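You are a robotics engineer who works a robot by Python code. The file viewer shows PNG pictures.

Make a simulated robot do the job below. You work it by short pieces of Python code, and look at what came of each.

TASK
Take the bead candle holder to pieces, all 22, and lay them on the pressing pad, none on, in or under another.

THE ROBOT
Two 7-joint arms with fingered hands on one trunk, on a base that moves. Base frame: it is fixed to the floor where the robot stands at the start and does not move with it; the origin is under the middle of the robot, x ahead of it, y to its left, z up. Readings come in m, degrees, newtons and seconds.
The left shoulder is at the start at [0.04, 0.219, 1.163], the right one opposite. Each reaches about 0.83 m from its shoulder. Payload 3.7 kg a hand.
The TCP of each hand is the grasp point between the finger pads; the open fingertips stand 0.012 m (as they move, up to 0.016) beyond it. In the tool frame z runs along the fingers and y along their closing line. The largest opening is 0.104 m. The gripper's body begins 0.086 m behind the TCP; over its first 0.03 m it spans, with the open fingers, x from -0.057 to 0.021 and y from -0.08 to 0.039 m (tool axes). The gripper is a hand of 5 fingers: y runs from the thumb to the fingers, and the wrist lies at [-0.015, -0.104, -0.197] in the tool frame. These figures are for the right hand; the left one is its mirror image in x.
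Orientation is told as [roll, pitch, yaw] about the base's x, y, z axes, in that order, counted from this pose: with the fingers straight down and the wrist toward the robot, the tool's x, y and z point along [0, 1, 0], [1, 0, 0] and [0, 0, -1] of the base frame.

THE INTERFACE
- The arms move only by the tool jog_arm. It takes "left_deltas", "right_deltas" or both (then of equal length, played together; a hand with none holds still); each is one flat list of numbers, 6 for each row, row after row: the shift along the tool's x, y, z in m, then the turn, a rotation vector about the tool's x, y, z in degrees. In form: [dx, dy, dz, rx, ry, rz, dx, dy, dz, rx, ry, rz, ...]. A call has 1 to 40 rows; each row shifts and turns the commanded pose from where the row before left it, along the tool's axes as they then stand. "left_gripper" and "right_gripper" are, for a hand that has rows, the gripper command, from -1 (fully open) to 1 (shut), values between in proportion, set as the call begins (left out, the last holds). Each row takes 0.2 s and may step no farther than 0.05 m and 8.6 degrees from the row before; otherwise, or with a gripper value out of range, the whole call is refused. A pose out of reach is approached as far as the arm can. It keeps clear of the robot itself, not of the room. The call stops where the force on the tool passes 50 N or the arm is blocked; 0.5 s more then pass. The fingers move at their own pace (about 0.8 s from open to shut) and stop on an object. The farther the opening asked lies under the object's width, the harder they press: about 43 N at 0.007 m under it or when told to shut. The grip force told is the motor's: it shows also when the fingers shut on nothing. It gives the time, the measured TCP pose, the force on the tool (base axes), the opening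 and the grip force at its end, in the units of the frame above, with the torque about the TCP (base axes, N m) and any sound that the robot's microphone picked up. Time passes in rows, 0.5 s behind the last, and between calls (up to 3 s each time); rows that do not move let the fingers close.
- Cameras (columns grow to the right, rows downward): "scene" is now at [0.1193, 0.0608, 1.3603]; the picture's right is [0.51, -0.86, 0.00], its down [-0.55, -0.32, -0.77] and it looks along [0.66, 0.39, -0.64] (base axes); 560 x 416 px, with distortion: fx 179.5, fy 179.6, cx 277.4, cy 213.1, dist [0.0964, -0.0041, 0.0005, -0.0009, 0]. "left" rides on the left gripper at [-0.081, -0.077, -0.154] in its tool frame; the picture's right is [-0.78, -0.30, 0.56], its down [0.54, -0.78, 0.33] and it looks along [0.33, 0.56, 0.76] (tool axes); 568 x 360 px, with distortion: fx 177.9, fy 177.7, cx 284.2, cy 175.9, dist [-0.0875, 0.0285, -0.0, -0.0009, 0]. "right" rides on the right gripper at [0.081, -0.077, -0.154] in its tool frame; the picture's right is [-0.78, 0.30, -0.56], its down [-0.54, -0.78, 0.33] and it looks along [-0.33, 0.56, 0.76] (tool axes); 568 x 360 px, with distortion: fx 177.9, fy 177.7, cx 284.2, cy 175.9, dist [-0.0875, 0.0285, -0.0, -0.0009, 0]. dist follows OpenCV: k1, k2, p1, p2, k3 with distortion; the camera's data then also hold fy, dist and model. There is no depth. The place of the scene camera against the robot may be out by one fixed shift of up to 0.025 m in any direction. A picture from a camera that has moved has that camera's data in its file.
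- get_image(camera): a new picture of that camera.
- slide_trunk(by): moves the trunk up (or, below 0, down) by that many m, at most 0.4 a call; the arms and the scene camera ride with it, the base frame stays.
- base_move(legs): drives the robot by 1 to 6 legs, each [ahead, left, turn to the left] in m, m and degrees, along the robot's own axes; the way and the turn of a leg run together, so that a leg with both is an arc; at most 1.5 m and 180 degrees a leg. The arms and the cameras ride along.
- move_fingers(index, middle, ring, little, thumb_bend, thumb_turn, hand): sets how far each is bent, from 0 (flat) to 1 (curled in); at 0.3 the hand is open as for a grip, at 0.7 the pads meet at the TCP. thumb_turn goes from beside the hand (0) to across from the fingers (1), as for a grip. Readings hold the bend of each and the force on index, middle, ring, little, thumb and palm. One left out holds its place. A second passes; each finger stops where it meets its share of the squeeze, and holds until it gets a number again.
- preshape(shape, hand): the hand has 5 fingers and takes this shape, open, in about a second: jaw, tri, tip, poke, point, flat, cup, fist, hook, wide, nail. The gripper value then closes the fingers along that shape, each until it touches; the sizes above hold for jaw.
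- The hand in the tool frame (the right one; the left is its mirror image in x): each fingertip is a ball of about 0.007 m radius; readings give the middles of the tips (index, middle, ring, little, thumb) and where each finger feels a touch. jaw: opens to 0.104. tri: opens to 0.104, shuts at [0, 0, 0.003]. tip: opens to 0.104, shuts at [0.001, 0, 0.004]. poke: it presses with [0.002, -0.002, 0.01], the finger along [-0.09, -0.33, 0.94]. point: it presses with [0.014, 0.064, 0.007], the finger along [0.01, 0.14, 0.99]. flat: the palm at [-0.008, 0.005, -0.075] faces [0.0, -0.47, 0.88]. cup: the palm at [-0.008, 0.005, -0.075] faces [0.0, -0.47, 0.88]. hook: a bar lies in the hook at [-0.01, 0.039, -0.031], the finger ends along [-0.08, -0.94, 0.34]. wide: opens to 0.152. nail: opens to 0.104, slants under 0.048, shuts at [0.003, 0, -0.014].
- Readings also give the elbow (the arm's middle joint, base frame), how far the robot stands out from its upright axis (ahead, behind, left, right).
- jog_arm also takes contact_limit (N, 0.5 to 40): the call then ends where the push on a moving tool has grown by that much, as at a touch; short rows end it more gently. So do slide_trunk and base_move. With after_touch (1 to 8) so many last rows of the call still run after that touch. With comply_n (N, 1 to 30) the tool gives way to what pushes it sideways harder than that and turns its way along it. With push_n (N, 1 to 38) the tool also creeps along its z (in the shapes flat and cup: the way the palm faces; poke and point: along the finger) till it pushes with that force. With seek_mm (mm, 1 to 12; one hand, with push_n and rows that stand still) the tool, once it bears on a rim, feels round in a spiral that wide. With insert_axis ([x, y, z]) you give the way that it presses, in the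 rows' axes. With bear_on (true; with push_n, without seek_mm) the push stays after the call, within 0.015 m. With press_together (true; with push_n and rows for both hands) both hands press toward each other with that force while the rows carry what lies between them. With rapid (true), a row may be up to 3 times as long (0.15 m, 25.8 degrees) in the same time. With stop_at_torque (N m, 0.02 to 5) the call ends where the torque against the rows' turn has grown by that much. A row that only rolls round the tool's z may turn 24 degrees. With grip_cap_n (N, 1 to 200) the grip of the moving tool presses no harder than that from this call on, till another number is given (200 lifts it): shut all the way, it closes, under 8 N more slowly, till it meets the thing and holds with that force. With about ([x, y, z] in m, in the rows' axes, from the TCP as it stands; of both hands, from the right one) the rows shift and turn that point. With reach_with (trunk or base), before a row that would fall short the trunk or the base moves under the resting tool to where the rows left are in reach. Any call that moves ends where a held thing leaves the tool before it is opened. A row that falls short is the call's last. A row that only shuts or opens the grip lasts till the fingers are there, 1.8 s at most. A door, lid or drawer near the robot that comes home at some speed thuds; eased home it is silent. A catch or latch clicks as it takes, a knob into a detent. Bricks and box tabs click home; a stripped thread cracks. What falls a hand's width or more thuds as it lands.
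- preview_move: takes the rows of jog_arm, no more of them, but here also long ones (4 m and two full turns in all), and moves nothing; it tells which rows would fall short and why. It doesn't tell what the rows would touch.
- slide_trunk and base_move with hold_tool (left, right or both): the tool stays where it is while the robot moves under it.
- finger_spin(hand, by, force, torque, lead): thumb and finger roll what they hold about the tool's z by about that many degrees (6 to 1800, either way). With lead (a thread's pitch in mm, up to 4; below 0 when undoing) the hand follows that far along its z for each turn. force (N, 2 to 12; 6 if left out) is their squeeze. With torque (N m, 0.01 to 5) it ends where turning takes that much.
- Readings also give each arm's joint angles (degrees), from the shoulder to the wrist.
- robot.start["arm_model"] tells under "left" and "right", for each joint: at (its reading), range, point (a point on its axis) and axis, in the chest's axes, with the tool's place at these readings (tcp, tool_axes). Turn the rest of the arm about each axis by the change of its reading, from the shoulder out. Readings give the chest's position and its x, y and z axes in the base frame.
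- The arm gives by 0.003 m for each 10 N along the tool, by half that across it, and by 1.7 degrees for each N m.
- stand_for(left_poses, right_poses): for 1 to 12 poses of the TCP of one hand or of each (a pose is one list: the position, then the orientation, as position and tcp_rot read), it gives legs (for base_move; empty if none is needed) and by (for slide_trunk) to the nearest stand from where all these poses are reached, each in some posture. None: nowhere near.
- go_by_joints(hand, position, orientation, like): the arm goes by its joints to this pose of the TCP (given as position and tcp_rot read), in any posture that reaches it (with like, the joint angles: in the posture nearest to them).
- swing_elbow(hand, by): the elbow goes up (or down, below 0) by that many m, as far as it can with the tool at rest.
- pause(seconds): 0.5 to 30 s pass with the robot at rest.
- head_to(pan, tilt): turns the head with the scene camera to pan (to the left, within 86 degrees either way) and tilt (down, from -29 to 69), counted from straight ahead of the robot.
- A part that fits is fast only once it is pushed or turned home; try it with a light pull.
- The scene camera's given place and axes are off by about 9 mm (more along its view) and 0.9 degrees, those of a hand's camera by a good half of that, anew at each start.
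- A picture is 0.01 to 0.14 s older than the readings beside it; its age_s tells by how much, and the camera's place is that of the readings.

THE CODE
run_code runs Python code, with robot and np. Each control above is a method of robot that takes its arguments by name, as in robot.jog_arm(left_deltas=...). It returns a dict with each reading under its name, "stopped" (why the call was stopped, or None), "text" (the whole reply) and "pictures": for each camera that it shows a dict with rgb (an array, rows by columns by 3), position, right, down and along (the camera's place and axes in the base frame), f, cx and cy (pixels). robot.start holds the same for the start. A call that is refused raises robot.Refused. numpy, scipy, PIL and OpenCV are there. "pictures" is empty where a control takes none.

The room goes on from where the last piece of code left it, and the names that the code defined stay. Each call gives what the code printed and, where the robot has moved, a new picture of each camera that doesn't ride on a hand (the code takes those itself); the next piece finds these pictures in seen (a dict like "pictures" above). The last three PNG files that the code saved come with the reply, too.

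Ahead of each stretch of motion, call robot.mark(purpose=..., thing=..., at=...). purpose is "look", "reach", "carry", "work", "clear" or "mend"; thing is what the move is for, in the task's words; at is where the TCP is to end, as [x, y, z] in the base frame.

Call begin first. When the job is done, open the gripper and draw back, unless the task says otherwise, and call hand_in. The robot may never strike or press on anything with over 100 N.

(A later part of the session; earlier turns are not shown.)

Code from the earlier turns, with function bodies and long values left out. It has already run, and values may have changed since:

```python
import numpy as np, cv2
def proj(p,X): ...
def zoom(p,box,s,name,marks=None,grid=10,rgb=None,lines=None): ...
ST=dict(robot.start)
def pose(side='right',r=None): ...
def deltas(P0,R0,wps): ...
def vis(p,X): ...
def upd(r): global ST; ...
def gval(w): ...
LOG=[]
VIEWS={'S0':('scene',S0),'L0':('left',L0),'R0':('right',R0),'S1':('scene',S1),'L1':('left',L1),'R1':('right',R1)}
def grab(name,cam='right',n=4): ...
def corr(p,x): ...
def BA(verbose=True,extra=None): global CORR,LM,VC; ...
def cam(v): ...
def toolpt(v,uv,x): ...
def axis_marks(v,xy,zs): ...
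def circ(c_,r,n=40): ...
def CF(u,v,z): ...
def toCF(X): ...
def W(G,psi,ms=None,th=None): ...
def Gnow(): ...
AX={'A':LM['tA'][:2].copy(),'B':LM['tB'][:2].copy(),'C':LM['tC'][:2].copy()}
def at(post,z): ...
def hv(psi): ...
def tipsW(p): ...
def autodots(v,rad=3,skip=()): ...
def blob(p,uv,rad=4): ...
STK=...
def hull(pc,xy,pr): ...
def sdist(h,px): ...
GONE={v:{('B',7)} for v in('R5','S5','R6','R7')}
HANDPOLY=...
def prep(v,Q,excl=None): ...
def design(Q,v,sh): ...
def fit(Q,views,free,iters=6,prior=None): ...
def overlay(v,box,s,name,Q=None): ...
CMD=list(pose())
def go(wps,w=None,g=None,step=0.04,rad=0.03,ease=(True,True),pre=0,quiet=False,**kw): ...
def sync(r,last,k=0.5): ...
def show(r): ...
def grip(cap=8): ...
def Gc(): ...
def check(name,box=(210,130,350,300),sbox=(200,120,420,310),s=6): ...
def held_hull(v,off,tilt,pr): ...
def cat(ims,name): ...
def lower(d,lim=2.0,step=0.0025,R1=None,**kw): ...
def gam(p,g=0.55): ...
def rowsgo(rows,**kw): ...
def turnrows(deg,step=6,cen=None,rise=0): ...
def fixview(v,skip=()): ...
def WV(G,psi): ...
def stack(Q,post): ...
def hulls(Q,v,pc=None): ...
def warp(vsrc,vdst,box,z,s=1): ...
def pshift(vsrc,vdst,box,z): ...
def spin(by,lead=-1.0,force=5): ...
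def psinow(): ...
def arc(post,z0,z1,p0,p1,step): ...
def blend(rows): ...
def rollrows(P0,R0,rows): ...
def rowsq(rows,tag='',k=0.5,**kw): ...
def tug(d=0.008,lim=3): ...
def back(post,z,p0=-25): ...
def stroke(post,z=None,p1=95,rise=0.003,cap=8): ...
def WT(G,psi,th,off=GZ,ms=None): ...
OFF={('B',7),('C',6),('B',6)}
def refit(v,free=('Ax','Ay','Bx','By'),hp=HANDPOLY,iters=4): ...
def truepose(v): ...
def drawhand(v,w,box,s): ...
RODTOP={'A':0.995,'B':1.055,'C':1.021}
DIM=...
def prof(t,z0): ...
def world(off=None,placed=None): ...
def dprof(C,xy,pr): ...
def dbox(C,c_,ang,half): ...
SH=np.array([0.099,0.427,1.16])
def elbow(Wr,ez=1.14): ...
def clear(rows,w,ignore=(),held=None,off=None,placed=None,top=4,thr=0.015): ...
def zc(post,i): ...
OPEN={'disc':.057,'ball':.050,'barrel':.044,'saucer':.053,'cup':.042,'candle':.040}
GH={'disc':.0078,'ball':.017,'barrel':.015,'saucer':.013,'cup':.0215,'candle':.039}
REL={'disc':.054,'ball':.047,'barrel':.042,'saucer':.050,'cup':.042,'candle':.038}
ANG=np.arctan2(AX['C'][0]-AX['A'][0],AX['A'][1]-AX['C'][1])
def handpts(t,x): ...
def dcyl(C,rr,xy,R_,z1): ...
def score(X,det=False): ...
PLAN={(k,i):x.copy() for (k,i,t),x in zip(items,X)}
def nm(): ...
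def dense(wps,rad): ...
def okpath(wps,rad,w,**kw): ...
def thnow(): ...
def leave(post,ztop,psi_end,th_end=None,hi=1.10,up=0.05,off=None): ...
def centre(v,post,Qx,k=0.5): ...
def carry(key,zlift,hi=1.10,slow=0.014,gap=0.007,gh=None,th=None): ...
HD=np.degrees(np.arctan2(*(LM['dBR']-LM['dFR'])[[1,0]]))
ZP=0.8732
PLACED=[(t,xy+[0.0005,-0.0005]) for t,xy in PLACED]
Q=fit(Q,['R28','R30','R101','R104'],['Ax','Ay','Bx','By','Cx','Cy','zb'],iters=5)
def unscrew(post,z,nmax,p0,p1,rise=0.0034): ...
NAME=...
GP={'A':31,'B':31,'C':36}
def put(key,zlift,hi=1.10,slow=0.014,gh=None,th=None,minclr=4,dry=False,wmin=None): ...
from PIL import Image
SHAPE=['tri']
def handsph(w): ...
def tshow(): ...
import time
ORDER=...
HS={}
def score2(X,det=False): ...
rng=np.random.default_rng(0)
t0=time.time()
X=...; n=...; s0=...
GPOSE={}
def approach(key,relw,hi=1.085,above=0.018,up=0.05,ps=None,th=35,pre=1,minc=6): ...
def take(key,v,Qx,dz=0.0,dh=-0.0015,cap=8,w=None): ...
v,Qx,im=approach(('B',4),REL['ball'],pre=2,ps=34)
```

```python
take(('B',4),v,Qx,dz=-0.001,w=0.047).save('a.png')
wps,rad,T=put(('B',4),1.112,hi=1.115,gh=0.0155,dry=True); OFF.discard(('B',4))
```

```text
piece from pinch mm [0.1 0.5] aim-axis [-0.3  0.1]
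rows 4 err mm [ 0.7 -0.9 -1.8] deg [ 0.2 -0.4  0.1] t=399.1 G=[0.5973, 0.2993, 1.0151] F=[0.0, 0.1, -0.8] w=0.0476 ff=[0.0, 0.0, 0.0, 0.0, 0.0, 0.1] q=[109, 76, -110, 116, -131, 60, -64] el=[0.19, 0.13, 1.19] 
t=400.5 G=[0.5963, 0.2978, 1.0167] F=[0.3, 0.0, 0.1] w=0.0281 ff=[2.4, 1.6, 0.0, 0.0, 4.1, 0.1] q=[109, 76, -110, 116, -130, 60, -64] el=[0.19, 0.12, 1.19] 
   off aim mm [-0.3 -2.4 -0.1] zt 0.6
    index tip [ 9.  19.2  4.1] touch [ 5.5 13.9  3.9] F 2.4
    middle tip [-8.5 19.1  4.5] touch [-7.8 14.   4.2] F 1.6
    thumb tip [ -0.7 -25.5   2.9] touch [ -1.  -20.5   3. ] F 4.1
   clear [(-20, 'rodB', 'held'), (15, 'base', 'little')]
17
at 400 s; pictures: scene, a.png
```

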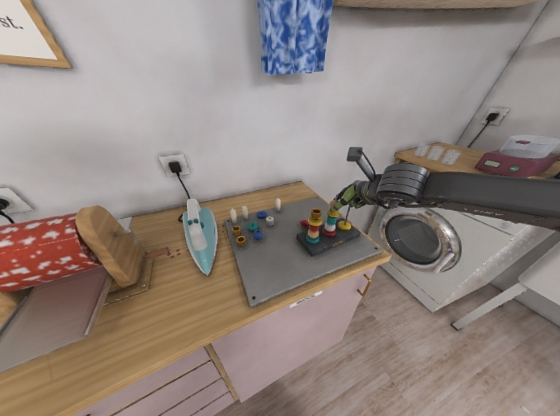

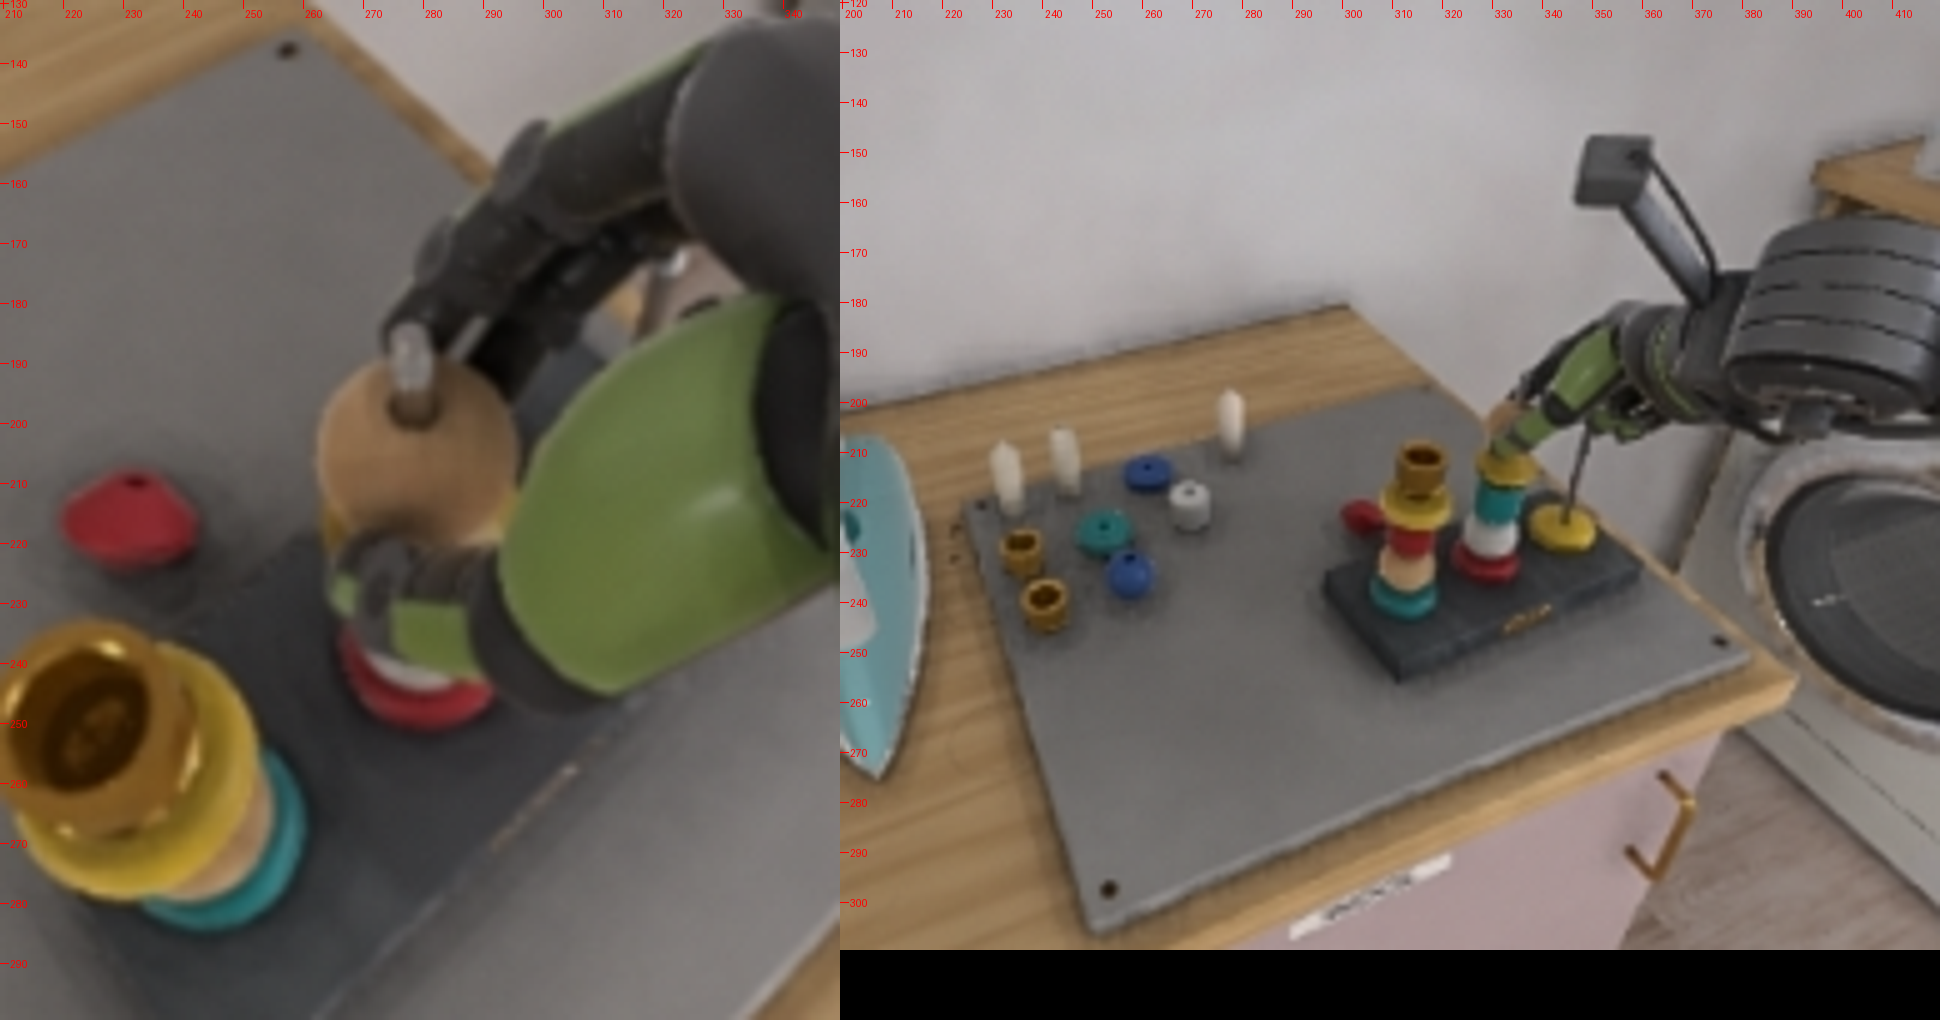

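```python
r=put(('B',4),1.108,hi=1.11,gh=0.0145); tshow()
check(nm()).save('a.png')
# room for the fingers at the next beads
off=set(OFF)
for key,combos in [(('B',3),[(35,10),(45,10),(55,10),(65,10),(55,0)]),(('B',2),[(31,35),(38,35),(42,30),(48,25)]),(('B',1),[(31,35),(38,35),(42,30),(48,28)])]:
    k,i=key; t=STK[k][i]
    for ps,th in combos:
        rows=[W(at(k,z),ps,th=th) for z in np.linspace(zc(k,i)-0.003,RODTOP[k]+0.02,12)]
        print(key,t,ps,th,clear(rows,REL[t],ignore=(f'{k}{i}{t}',),off=off))
    off.add(key)
```

```text
clear [(-20, 'rodB', 'held'), (15, 'base', 'little')]
rows 17 err mm [-0.2  0.6  1.2] deg [-0.3  0.5  0.1] t=404.9 G=[0.6773, 0.4699, 0.8958] F=[-1.1, 0.0, 0.8] w=0.0267 ff=[3.1, 2.7, 0.0, 0.0, 5.5, 0.1] q=[92, 25, -114, 89, -134, 87, -14] el=[0.4, 0.31, 1.16] 
STOP: stopped in row 5 (right hand): the force on the tool changed by as much as was asked; the commanded pose now l t=406.4 G=[0.6771, 0.47, 0.8888] F=[-0.2, -0.7, 0.3] w=0.0278 ff=[4.1, 2.5, 0.1, 0.0, 5.9, 0.0] q=[91, 25, -114, 89, -135, 86, -13] el=[0.4, 0.31, 1.16] 
   placed at [0.2004 0.2761 0.8888] h 0.0156
    index tip [ 9.2 18.4  3.7] touch [ 6.8 13.9  2.6] F 4.1
    middle tip [-8.5 19.1  4.5] touch [-8.2 13.6  4. ] F 2.5
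    thumb tip [  0.9 -24.6   3. ] touch [ -0.1 -18.6   3.2] F 5.9
('B', 3) saucer 35 10 [(8, 'rodB', 'palm'), (12, 'B2barrel', 'thumb'), (14, 'rodC', 'middle')]
('B', 3) saucer 45 10 [(8, 'rodB', 'palm'), (12, 'B2barrel', 'thumb')]
('B', 3) saucer 55 10 [(8, 'rodB', 'palm'), (9, 'rodC', 'little'), (12, 'B2barrel', 'thumb')]
('B', 3) saucer 65 10 [(3, 'rodC', 'little'), (8, 'rodB', 'palm'), (12, 'B2barrel', 'thumb')]
('B', 3) saucer 55 0 [(6, 'rodB', 'palm'), (12, 'B2barrel', 'thumb'), (15, 'rodC', 'little')]
('B', 2) barrel 31 35 [(8, 'rodC', 'middle'), (13, 'B1ball', 'middle')]
('B', 2) barrel 38 35 [(7, 'rodC', 'middle'), (13, 'B1ball', 'middle')]
('B', 2) barrel 42 30 [(6, 'rodC', 'middle'), (14, 'B1ball', 'middle')]
('B', 2) barrel 48 25 [(6, 'rodC', 'middle'), (14, 'rodB', 'palm'), (14, 'B1ball', 'thumb')]
('B', 1) ball 31 35 [(6, 'rodC', 'middle'), (9, 'B0disc', 'middle'), (12, 'base', 'middle'), (13, 'C0disc', 'middle')]
('B', 1) ball 38 35 [(5, 'rodC', 'middle'), (9, 'B0disc', 'middle'), (12, 'base', 'middle'), (15, 'C0disc', 'middle')]
('B', 1) ball 42 30 [(5, 'rodC', 'middle'), (10, 'B0disc', 'middle'), (12, 'base', 'middle')]
('B', 1) ball 48 28 [(4, 'rodC', 'middle'), (10, 'B0disc', 'middle'), (12, 'base', 'middle')]
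at 406 s; pictures: scene, a.png
```

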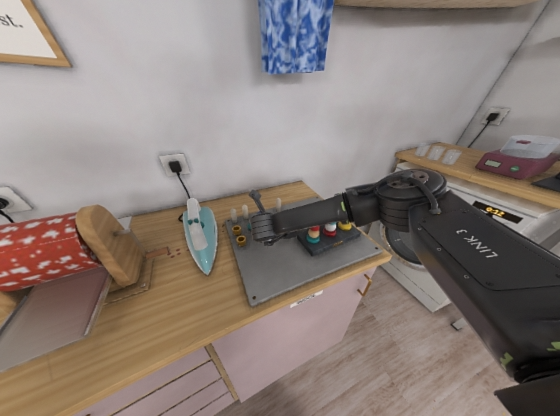

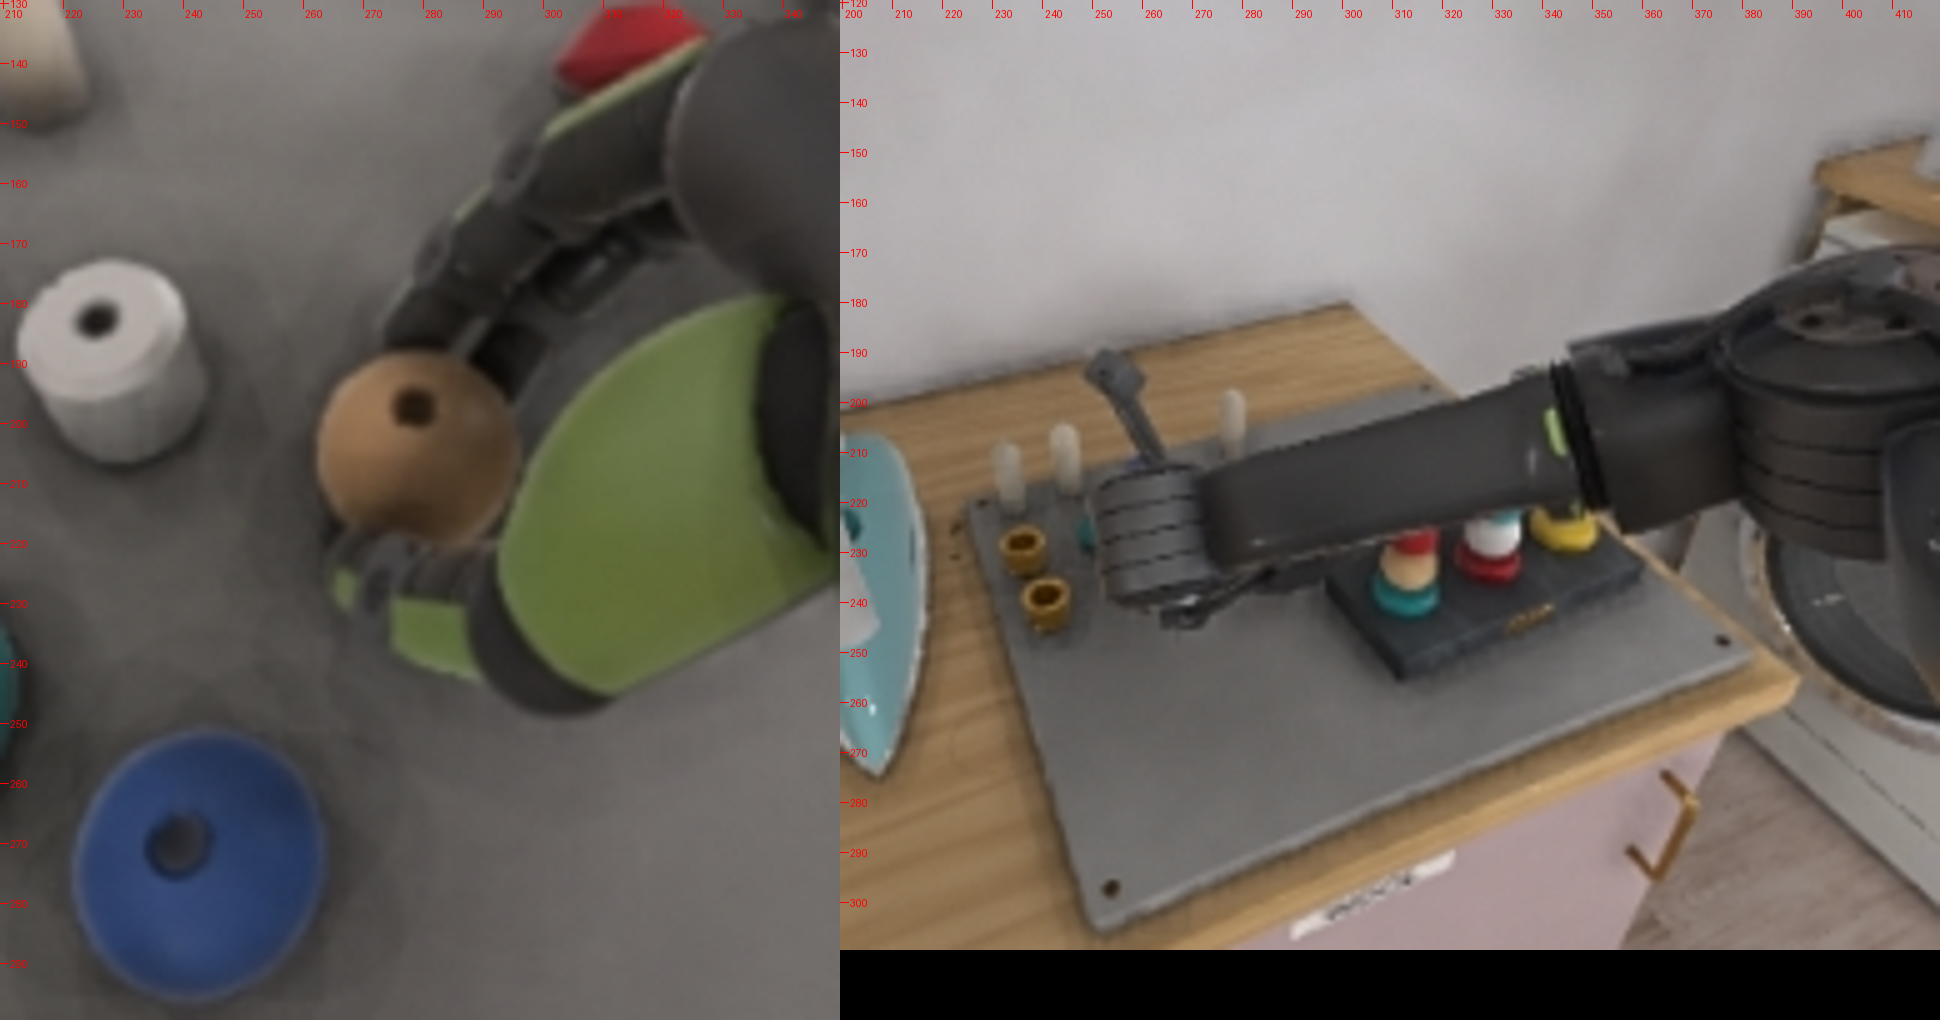

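```python
wps,rad=leave('B',RODTOP['B']+0.018,45,th_end=10,hi=1.085)
seq=[w_[:2] for w_ in wps]+[W(at('B',zc('B',3)-0.003),45,th=10),W(at('B',1.10),45,th=10),W(CF(.137,.403,ZP+0.09),45,th=10),W(CF(.137,.403,ZP+0.01),45,th=10)]
pv=robot.preview_move(right_deltas=deltas(CMD[0],CMD[1],seq)); print(pv['text'][-600:])
```

```text
every row is in reach
right fingertips at the last pose, as now bent (base frame): [[0.623, 0.585, 0.884], [0.612, 0.57, 0.88], [0.575, 0.563, 0.945], [0.567, 0.555, 0.948], [0.584, 0.606, 0.883]]
at 406 s; pictures: scene
```

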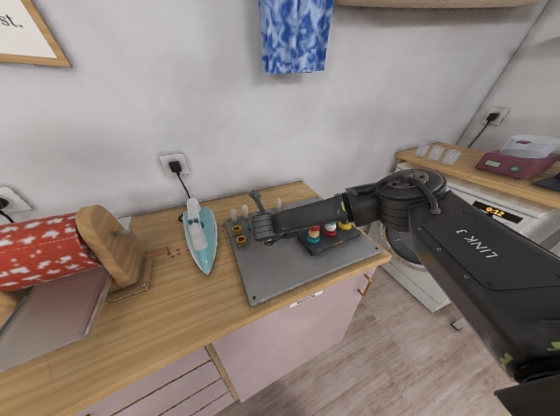

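```python
v,Qx,im=approach(('B',3),0.050,pre=2,ps=45,th=10); im.save('a.png'); print(ST['right_fingertips'])
```

```text
clear []
rows 14 err mm [-2.  -1.  -0.9] deg [ 0.4 -0.2 -0.1] t=410.9 G=[0.596, 0.3001, 1.0721] F=[0.7, -0.1, 0.4] w=0.05 ff=[0.0, 0.0, 0.0, 0.1, 0.0, 0.0] q=[120, 62, -108, 103, -110, 79, -96] el=[0.25, 0.16, 1.24] 
   rods moved mm {'A': [-0.3, 0.6], 'B': [-0.5, 0.7], 'C': [-1.1, -0.2]}
[[0.0087, 0.0317, 0.0035], [-0.0088, 0.0323, 0.0043], [-0.0247, -0.0065, -0.0548], [-0.0371, -0.0083, -0.0615], [0.0008, -0.0331, 0.0027]]
at 411 s; pictures: scene, a.png
```

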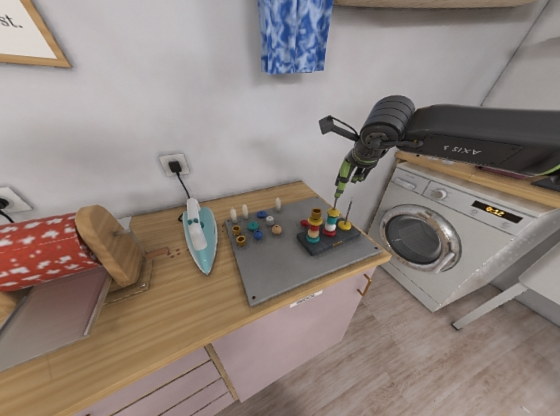

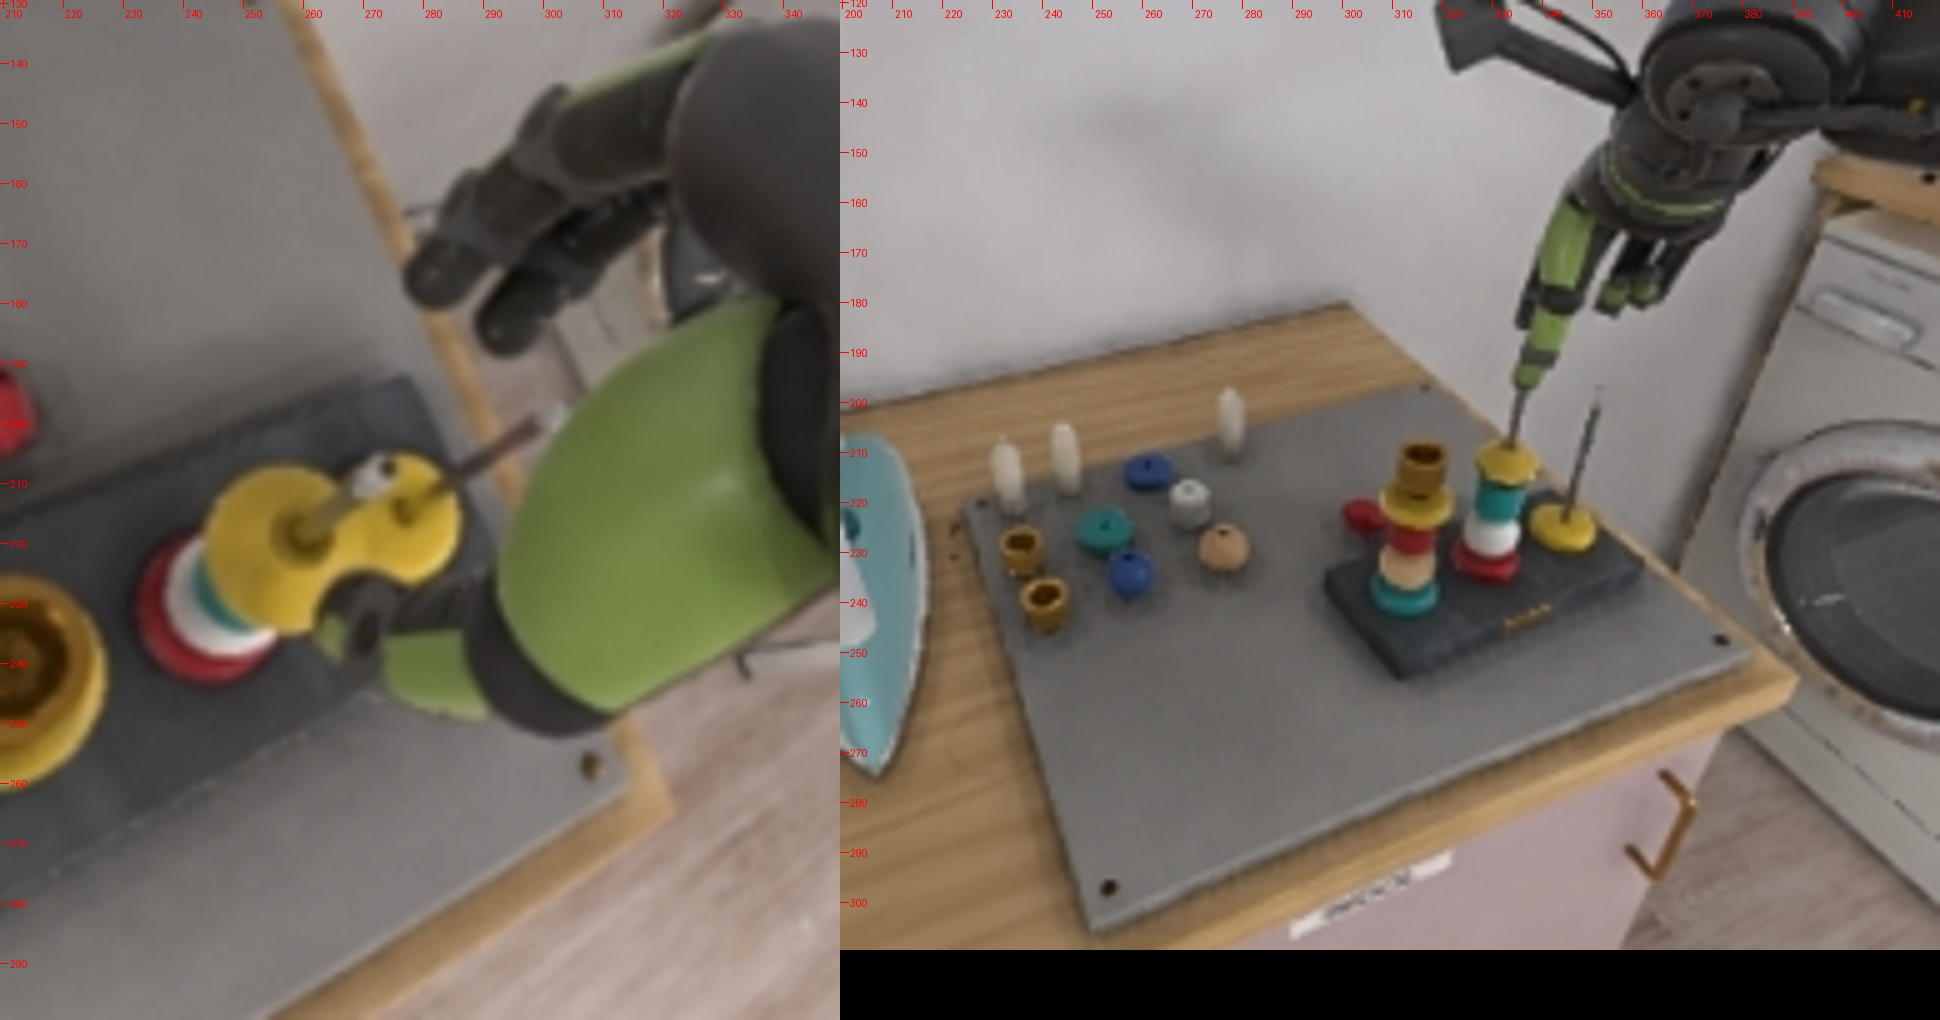

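```python
def take(key,v,Qx,dz=0.0,dh=-0.001,cap=8,w=None,tol=0.0025,ztol=None):
    k,i=key; t=STK[k][i]; xy=centre('R'+v,k,Qx); p_,th=GPOSE[key]
    zt=(truepose('R'+v)[0]-CMD[0])[2]
    ps=np.radians(p_+HD); T=np.r_[xy+dh*np.array([np.cos(ps),np.sin(ps)]),zc(k,i)+dz-0.5*zt]
    r=go([W(T,p_,th=th)],w=w or OPEN[t],step=0.025); assert not r['stopped']
    e=T-Gnow(); P,R=CMD
    if np.abs(e[:2]).max()>tol or abs(e[2])>(ztol or tol):      # settle the last bit while the fingers close
        last=(P+0.8*e,R)
        r=upd(robot.jog_arm(right_deltas=deltas(P,R,[last]*5),right_gripper=1,grip_cap_n=cap)); LOG.append(r); sync(r,last,0.3); show(r)
    else: r=grip(cap)
    print('   off aim mm',((Gnow()-T)*1000).round(1),'zt',round(zt*1000,1)); tshow()
    return check(nm())
take(('B',3),v,Qx,dz=-0.002,cap=6,w=0.050,ztol=0.0016).save('a.png')
```

```text
piece from pinch mm [1.5 1.8] aim-axis [0.3 0.7]
rows 5 err mm [ 1.1 -0.2  0.9] deg [-0.   0.1 -0. ] t=412.3 G=[0.5987, 0.3008, 0.9875] F=[-0.4, -0.4, -0.9] w=0.05 ff=[0.1, 0.1, 0.0, 0.0, 0.0, 0.0] q=[110, 63, -112, 106, -119, 72, -88] el=[0.25, 0.15, 1.21] 
t=413.8 G=[0.5986, 0.3007, 0.9878] F=[-0.1, 0.6, -0.3] w=0.0312 ff=[2.5, 2.2, 0.1, 0.0, 4.5, 0.1] q=[110, 63, -112, 106, -119, 72, -88] el=[0.25, 0.15, 1.21] 
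   tips [0.0085, 0.0218, 0.004] [0.0003, -0.0262, 0.0036]
   off aim mm [ 0.9 -0.3  1.2] zt -0.8
    index tip [ 8.5 21.8  4. ] touch [ 8.4 16.8  4.8] F 2.5
    middle tip [-8.6 22.3  4.2] touch [-7.7 17.8  3.8] F 2.2
    thumb tip [  0.3 -26.2   3.6] touch [  2.1 -20.9   2.9] F 4.5
at 414 s; pictures: scene, a.png
```

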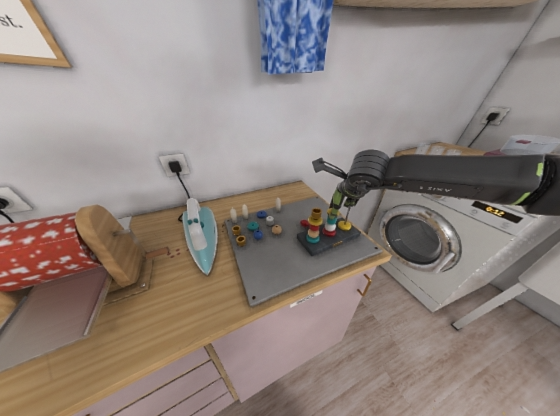

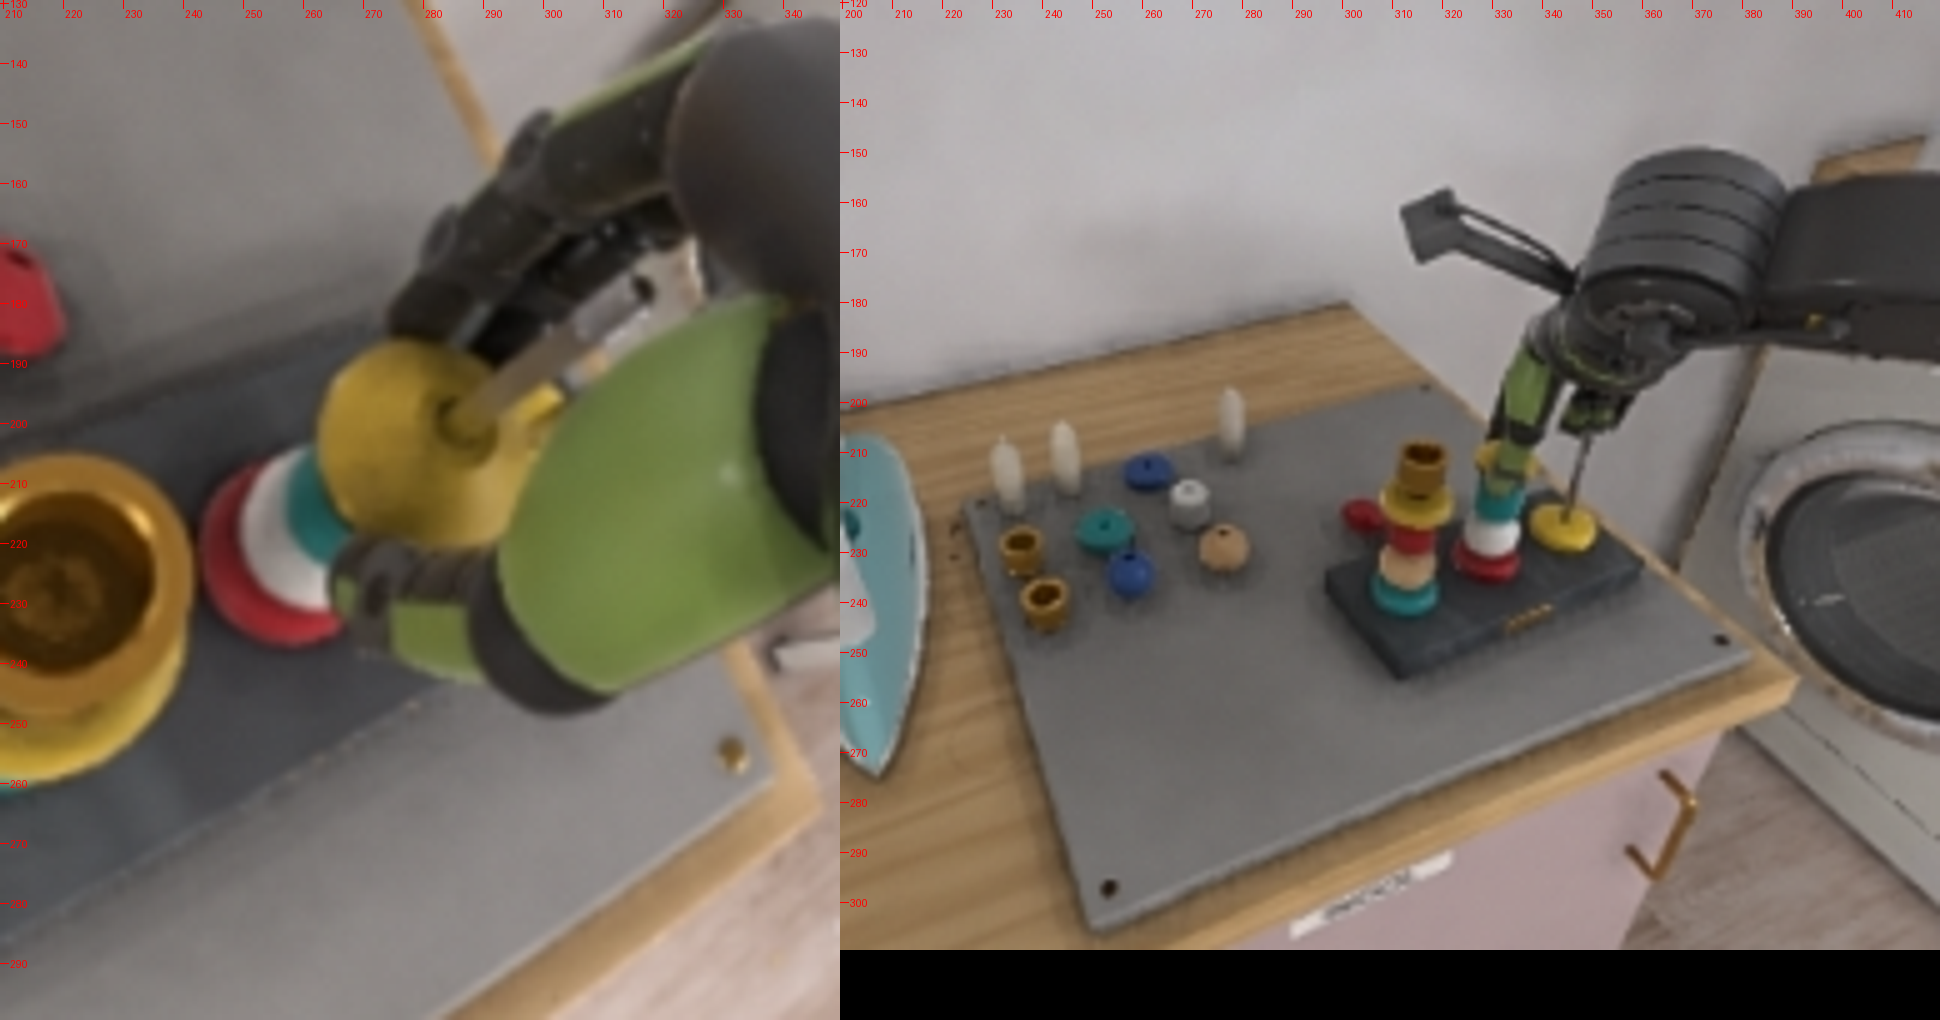

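```python
PLAN[('B',3)]=np.array([.134,.402,42.])
r=put(('B',3),1.102,hi=1.10,gh=0.012); tshow()
check(nm()).save('a.png')
```

```text
clear [(-23, 'rodB', 'held')]
rows 21 err mm [-1.1  1.6  0.7] deg [-0.1 -0.2  0.5] t=418.5 G=[0.5975, 0.5904, 0.8929] F=[0.3, 0.4, -0.2] w=0.0323 ff=[3.0, 2.6, 0.1, 0.0, 5.3, 0.0] q=[97, 16, -113, 96, -122, 82, -48] el=[0.41, 0.36, 1.19] 
STOP: stopped in row 5 (right hand): the force on the tool changed by as much as was asked; the commanded pose now l t=420.1 G=[0.5992, 0.591, 0.8832] F=[0.4, -0.3, 0.0] w=0.0241 ff=[0.0, 0.2, 0.0, 0.1, 0.3, 0.1] q=[96, 16, -114, 95, -122, 82, -47] el=[0.41, 0.36, 1.19] 
   placed at [0.1348 0.4042 0.8832] h 0.01
    index tip [ 8.3 15.1  3.3] touch [ 7.3 17.3  4.6] F 0.0
    middle tip [-9.7 16.1  3.4] touch [-7.2 16.7  3.3] F 0.2
    thumb tip [  0.6 -16.4   1.9] touch [  1.3 -20.5   2.8] F 0.3
at 420 s; pictures: scene, a.png
```

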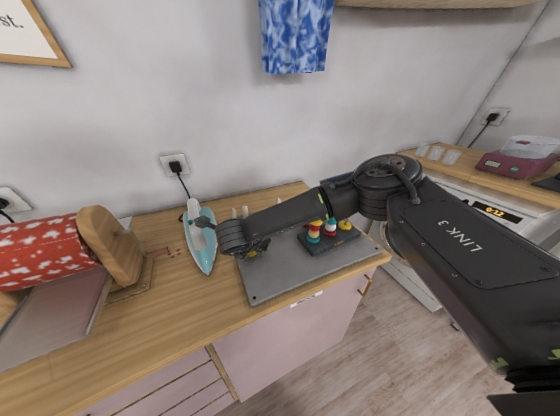

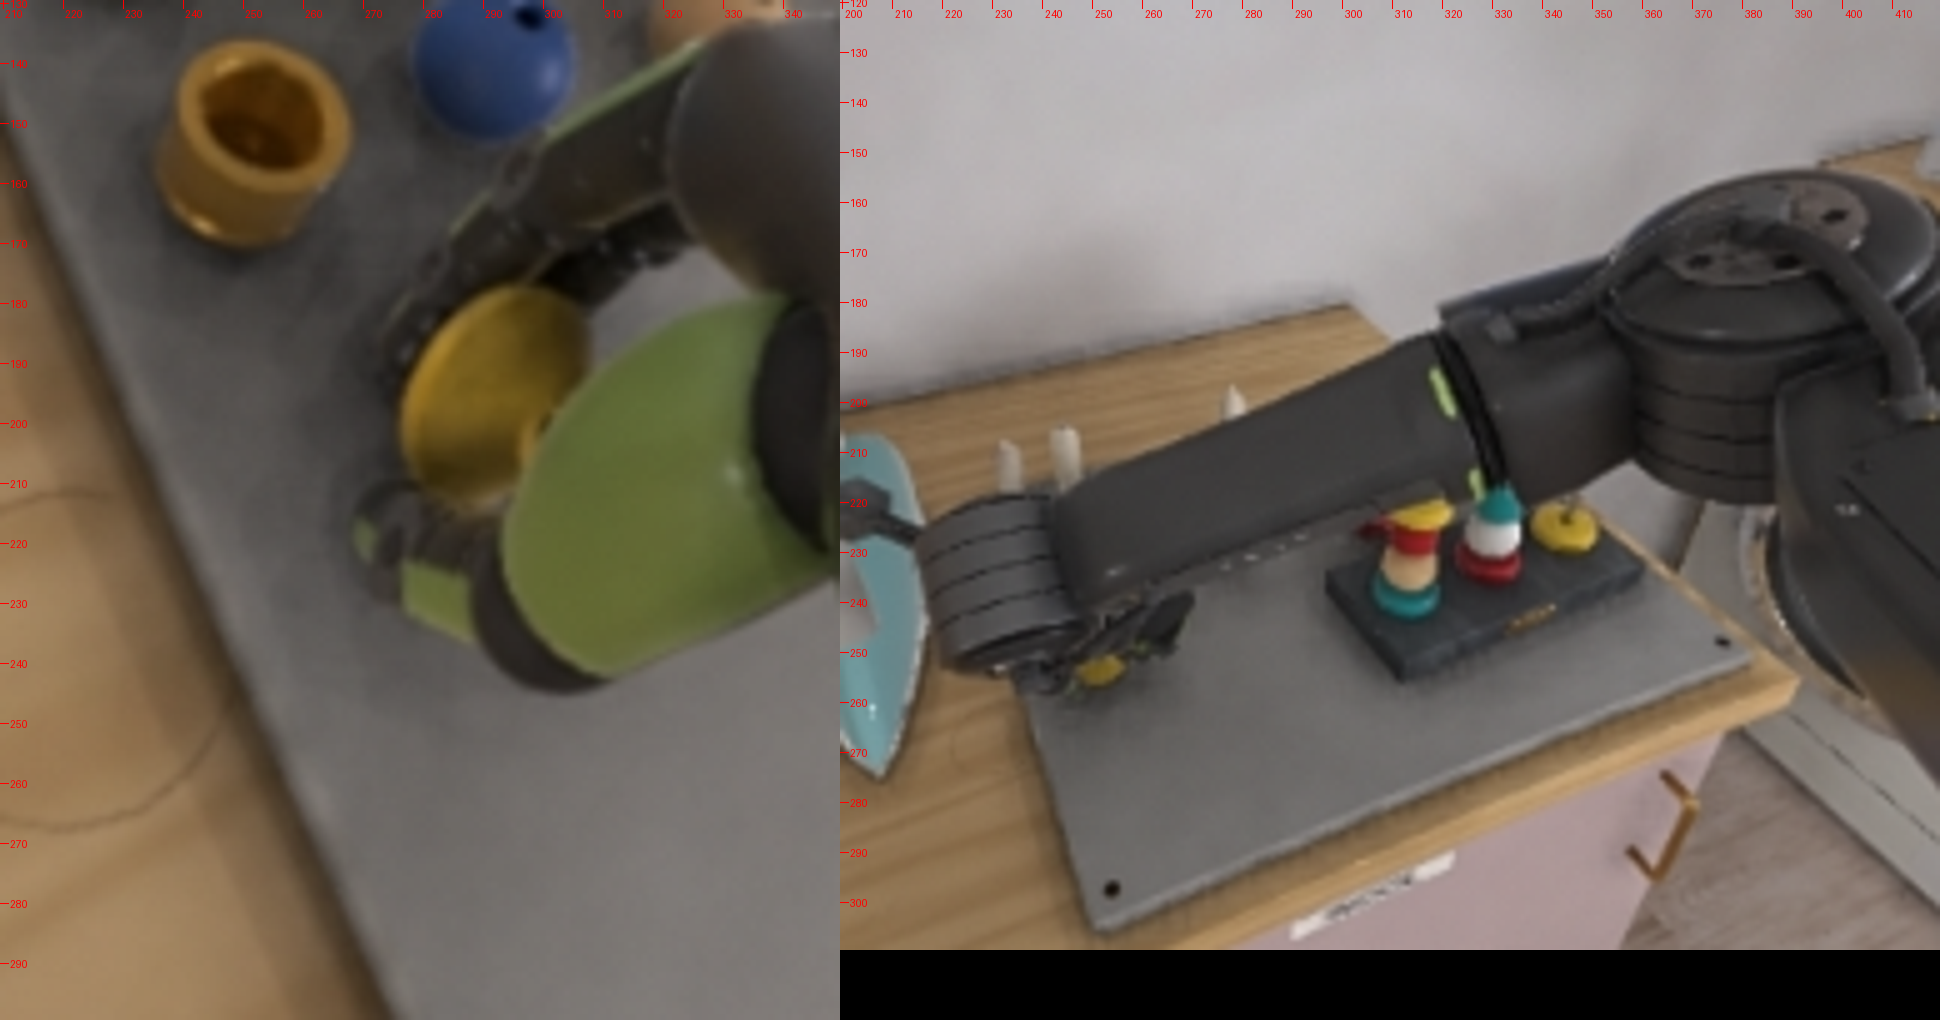

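```python
v=nm(); im=check(v,box=(245,160,325,245),sbox=(225,225,285,275),s=11); 
a_=zoom(VIEWS['R'+v][1],(245,160,325,245),11,None); b_=zoom(VIEWS['S'+v][1],(230,230,280,270),20,None)
cat([a_,b_]).save('a.png') if False else None
im=Image.new('RGB',(a_.width+b_.width,max(a_.height,b_.height))); im.paste(a_,(0,0)); im.paste(b_,(a_.width,0)); im.save('a.png')
g=robot.get_image(camera='right'); print([k for k in g]); print(g['text'][:1500])
pc=cam('R'+v); P,R=pose()
for z in (0.004,-0.005,-0.01,-0.015,-0.02): print(z,proj(pc,P+R@np.array([0,0,z])))
print(LOG[-1]['text'])
```

```text
['stopped', 'text', 'taken', 'pictures']
taken
0.004 [278.91057529 202.99924775]
-0.005 [283.47713105 201.11904455]
-0.01 [286.16401703 200.01116284]
-0.015 [288.96625889 198.85444911]
-0.02 [291.89099564 197.6457891 ]
clock: 420.1
left_position: [0.3276, 1.0187, 1.3009]
left_tcp_rot: [-0.2, 0.0, 0.2]
left_force: [-0.3, 0.2, 0.2]
left_torque: [0.0, -0.01, -0.04]
left_width: 0.1036
left_gripper_force: 0.0
left_shape: jaw
left_bend: [0.3, 0.3, 0.3, 0.3, 0.3, 0.97]
left_finger forces: [0.0, 0.0, 0.1, 0.0, 0.0, 0.0]
left_fingertips: [[-0.0064, 0.0578, 0.0035], [0.0107, 0.0591, 0.0049], [0.0275, 0.0592, 0.0002], [0.0427, 0.0566, -0.0186], [-0.0011, -0.0585, 0.0023]]
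left_joint angles: [34.2, 122.1, 17.1, 107.2, 124.6, -92.1, 23.7]
left_elbow: [0.0138, 1.1345, 1.3185]
right_position: [0.6002, 0.5903, 0.886]
right_tcp_rot: [10.0, -0.2, -42.5]
right_force: [0.4, -0.3, 0.0]
right_torque: [0.0, 0.01, -0.06]
right_width: 0.0241
right_gripper_force: 6.0
right_shape: tri
right_bend: [0.65, 0.64, 1.0, 1.0, 0.6, 1.0]
right_finger forces: [0.0, 0.2, 0.0, 0.1, 0.3, 0.1]
right_fingertips: [[0.0083, 0.0151, 0.0033], [-0.0097, 0.0161, 0.0034], [-0.0252, -0.0041, -0.065], [-0.0367, -0.0061, -0.0699], [0.0006, -0.0164, 0.0019]]
right_joint angles: [96.3, 15.6, -113.7, 94.9, -122.2, 82.4, -46.9]
right_elbow: [0.4099, 0.3609, 1.1891]
right joints allow a turn about the tool's z of: [260.0, -100.0]
trunk travel left (down, up): [-0.4, 0.072]
robot x, y, heading: [0.0607, 0.6436, -0.1]
stands out: [0.582, 0.344, 0.564, 0.353]
chest position: [0.0608, 0.6494, 1.1627]
chest axes: [[1.0, 0.0032, -0.0011], [-0.0032, 1.0, -0.0015], [0.0011, 0.0015, 1.0]]
head pan, tilt: [-18.1, 38.0]
stopped in row 5 (right hand): the force on the tool changed by as much as was asked; the commanded pose now lies on the row's line, as far along as the tool got
at 420 s; pictures: a.png
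```

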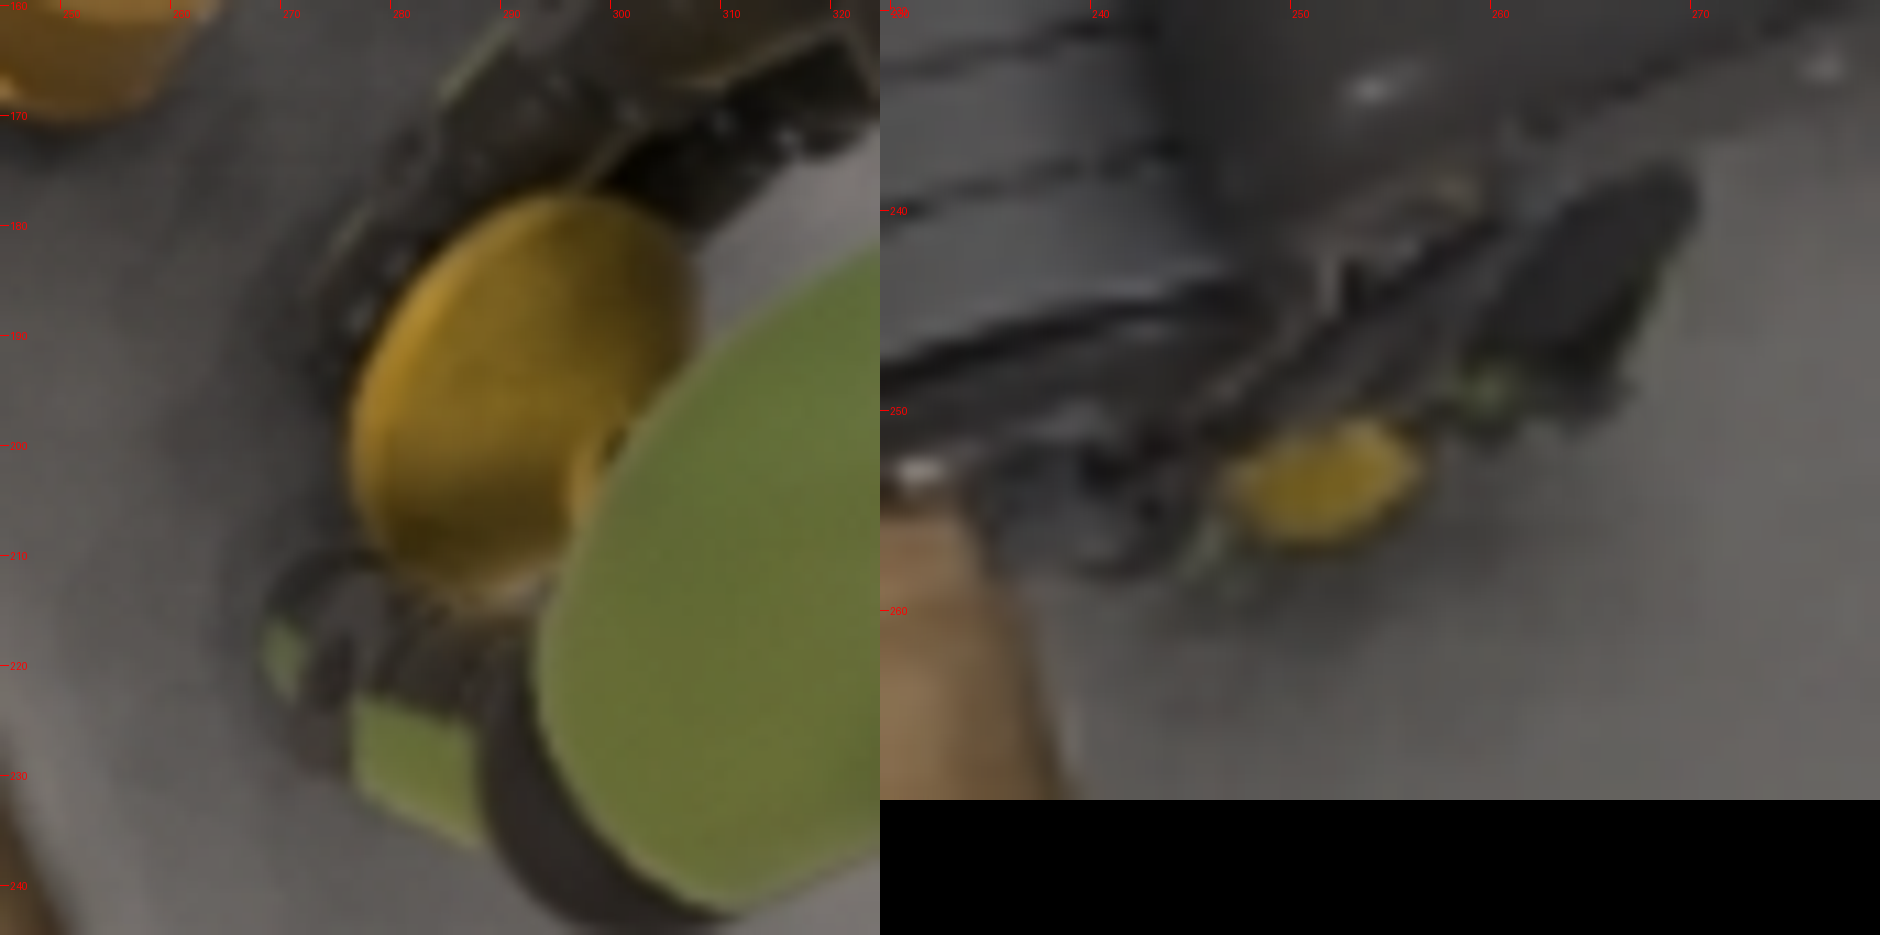

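```python
robot.mark(purpose='mend',thing=NAME[('B',3)],at=list(CMD[0]))
ims=[]
for w_ in (0.025,0.031,0.037):
    r=upd(robot.jog_arm(right_deltas=[0]*6,right_gripper=gval(w_))); LOG.append(r); sync(r,CMD,0.3); show(r)
    ims.append(zoom(grab('R'+nm(),n=1),(245,160,325,245),7,None))
im=Image.new('RGB',(sum(i.width for i in ims),ims[0].height)); x=0
for i in ims: im.paste(i,(x,0)); x+=i.width
im.save('a.png')
```

```text
t=421.4 G=[0.5979, 0.5874, 0.8842] F=[0.1, 0.0, -0.2] w=0.0231 ff=[0.1, 0.0, 0.1, 0.0, 0.0, 0.0] q=[96, 16, -114, 95, -122, 82, -47] el=[0.41, 0.36, 1.19] 
t=422.2 G=[0.5979, 0.5874, 0.8843] F=[-0.1, 1.2, 0.6] w=0.0278 ff=[0.0, 0.0, 0.0, 0.0, 0.0, 0.1] q=[96, 16, -114, 95, -122, 82, -47] el=[0.41, 0.36, 1.19] 
t=423.0 G=[0.5979, 0.5875, 0.8842] F=[-0.4, -0.6, -0.8] w=0.034 ff=[0.1, 0.0, 0.0, 0.0, 0.0, 0.1] q=[96, 16, -114, 95, -122, 82, -47] el=[0.41, 0.36, 1.19]
at 423 s; pictures: scene, a.png
```

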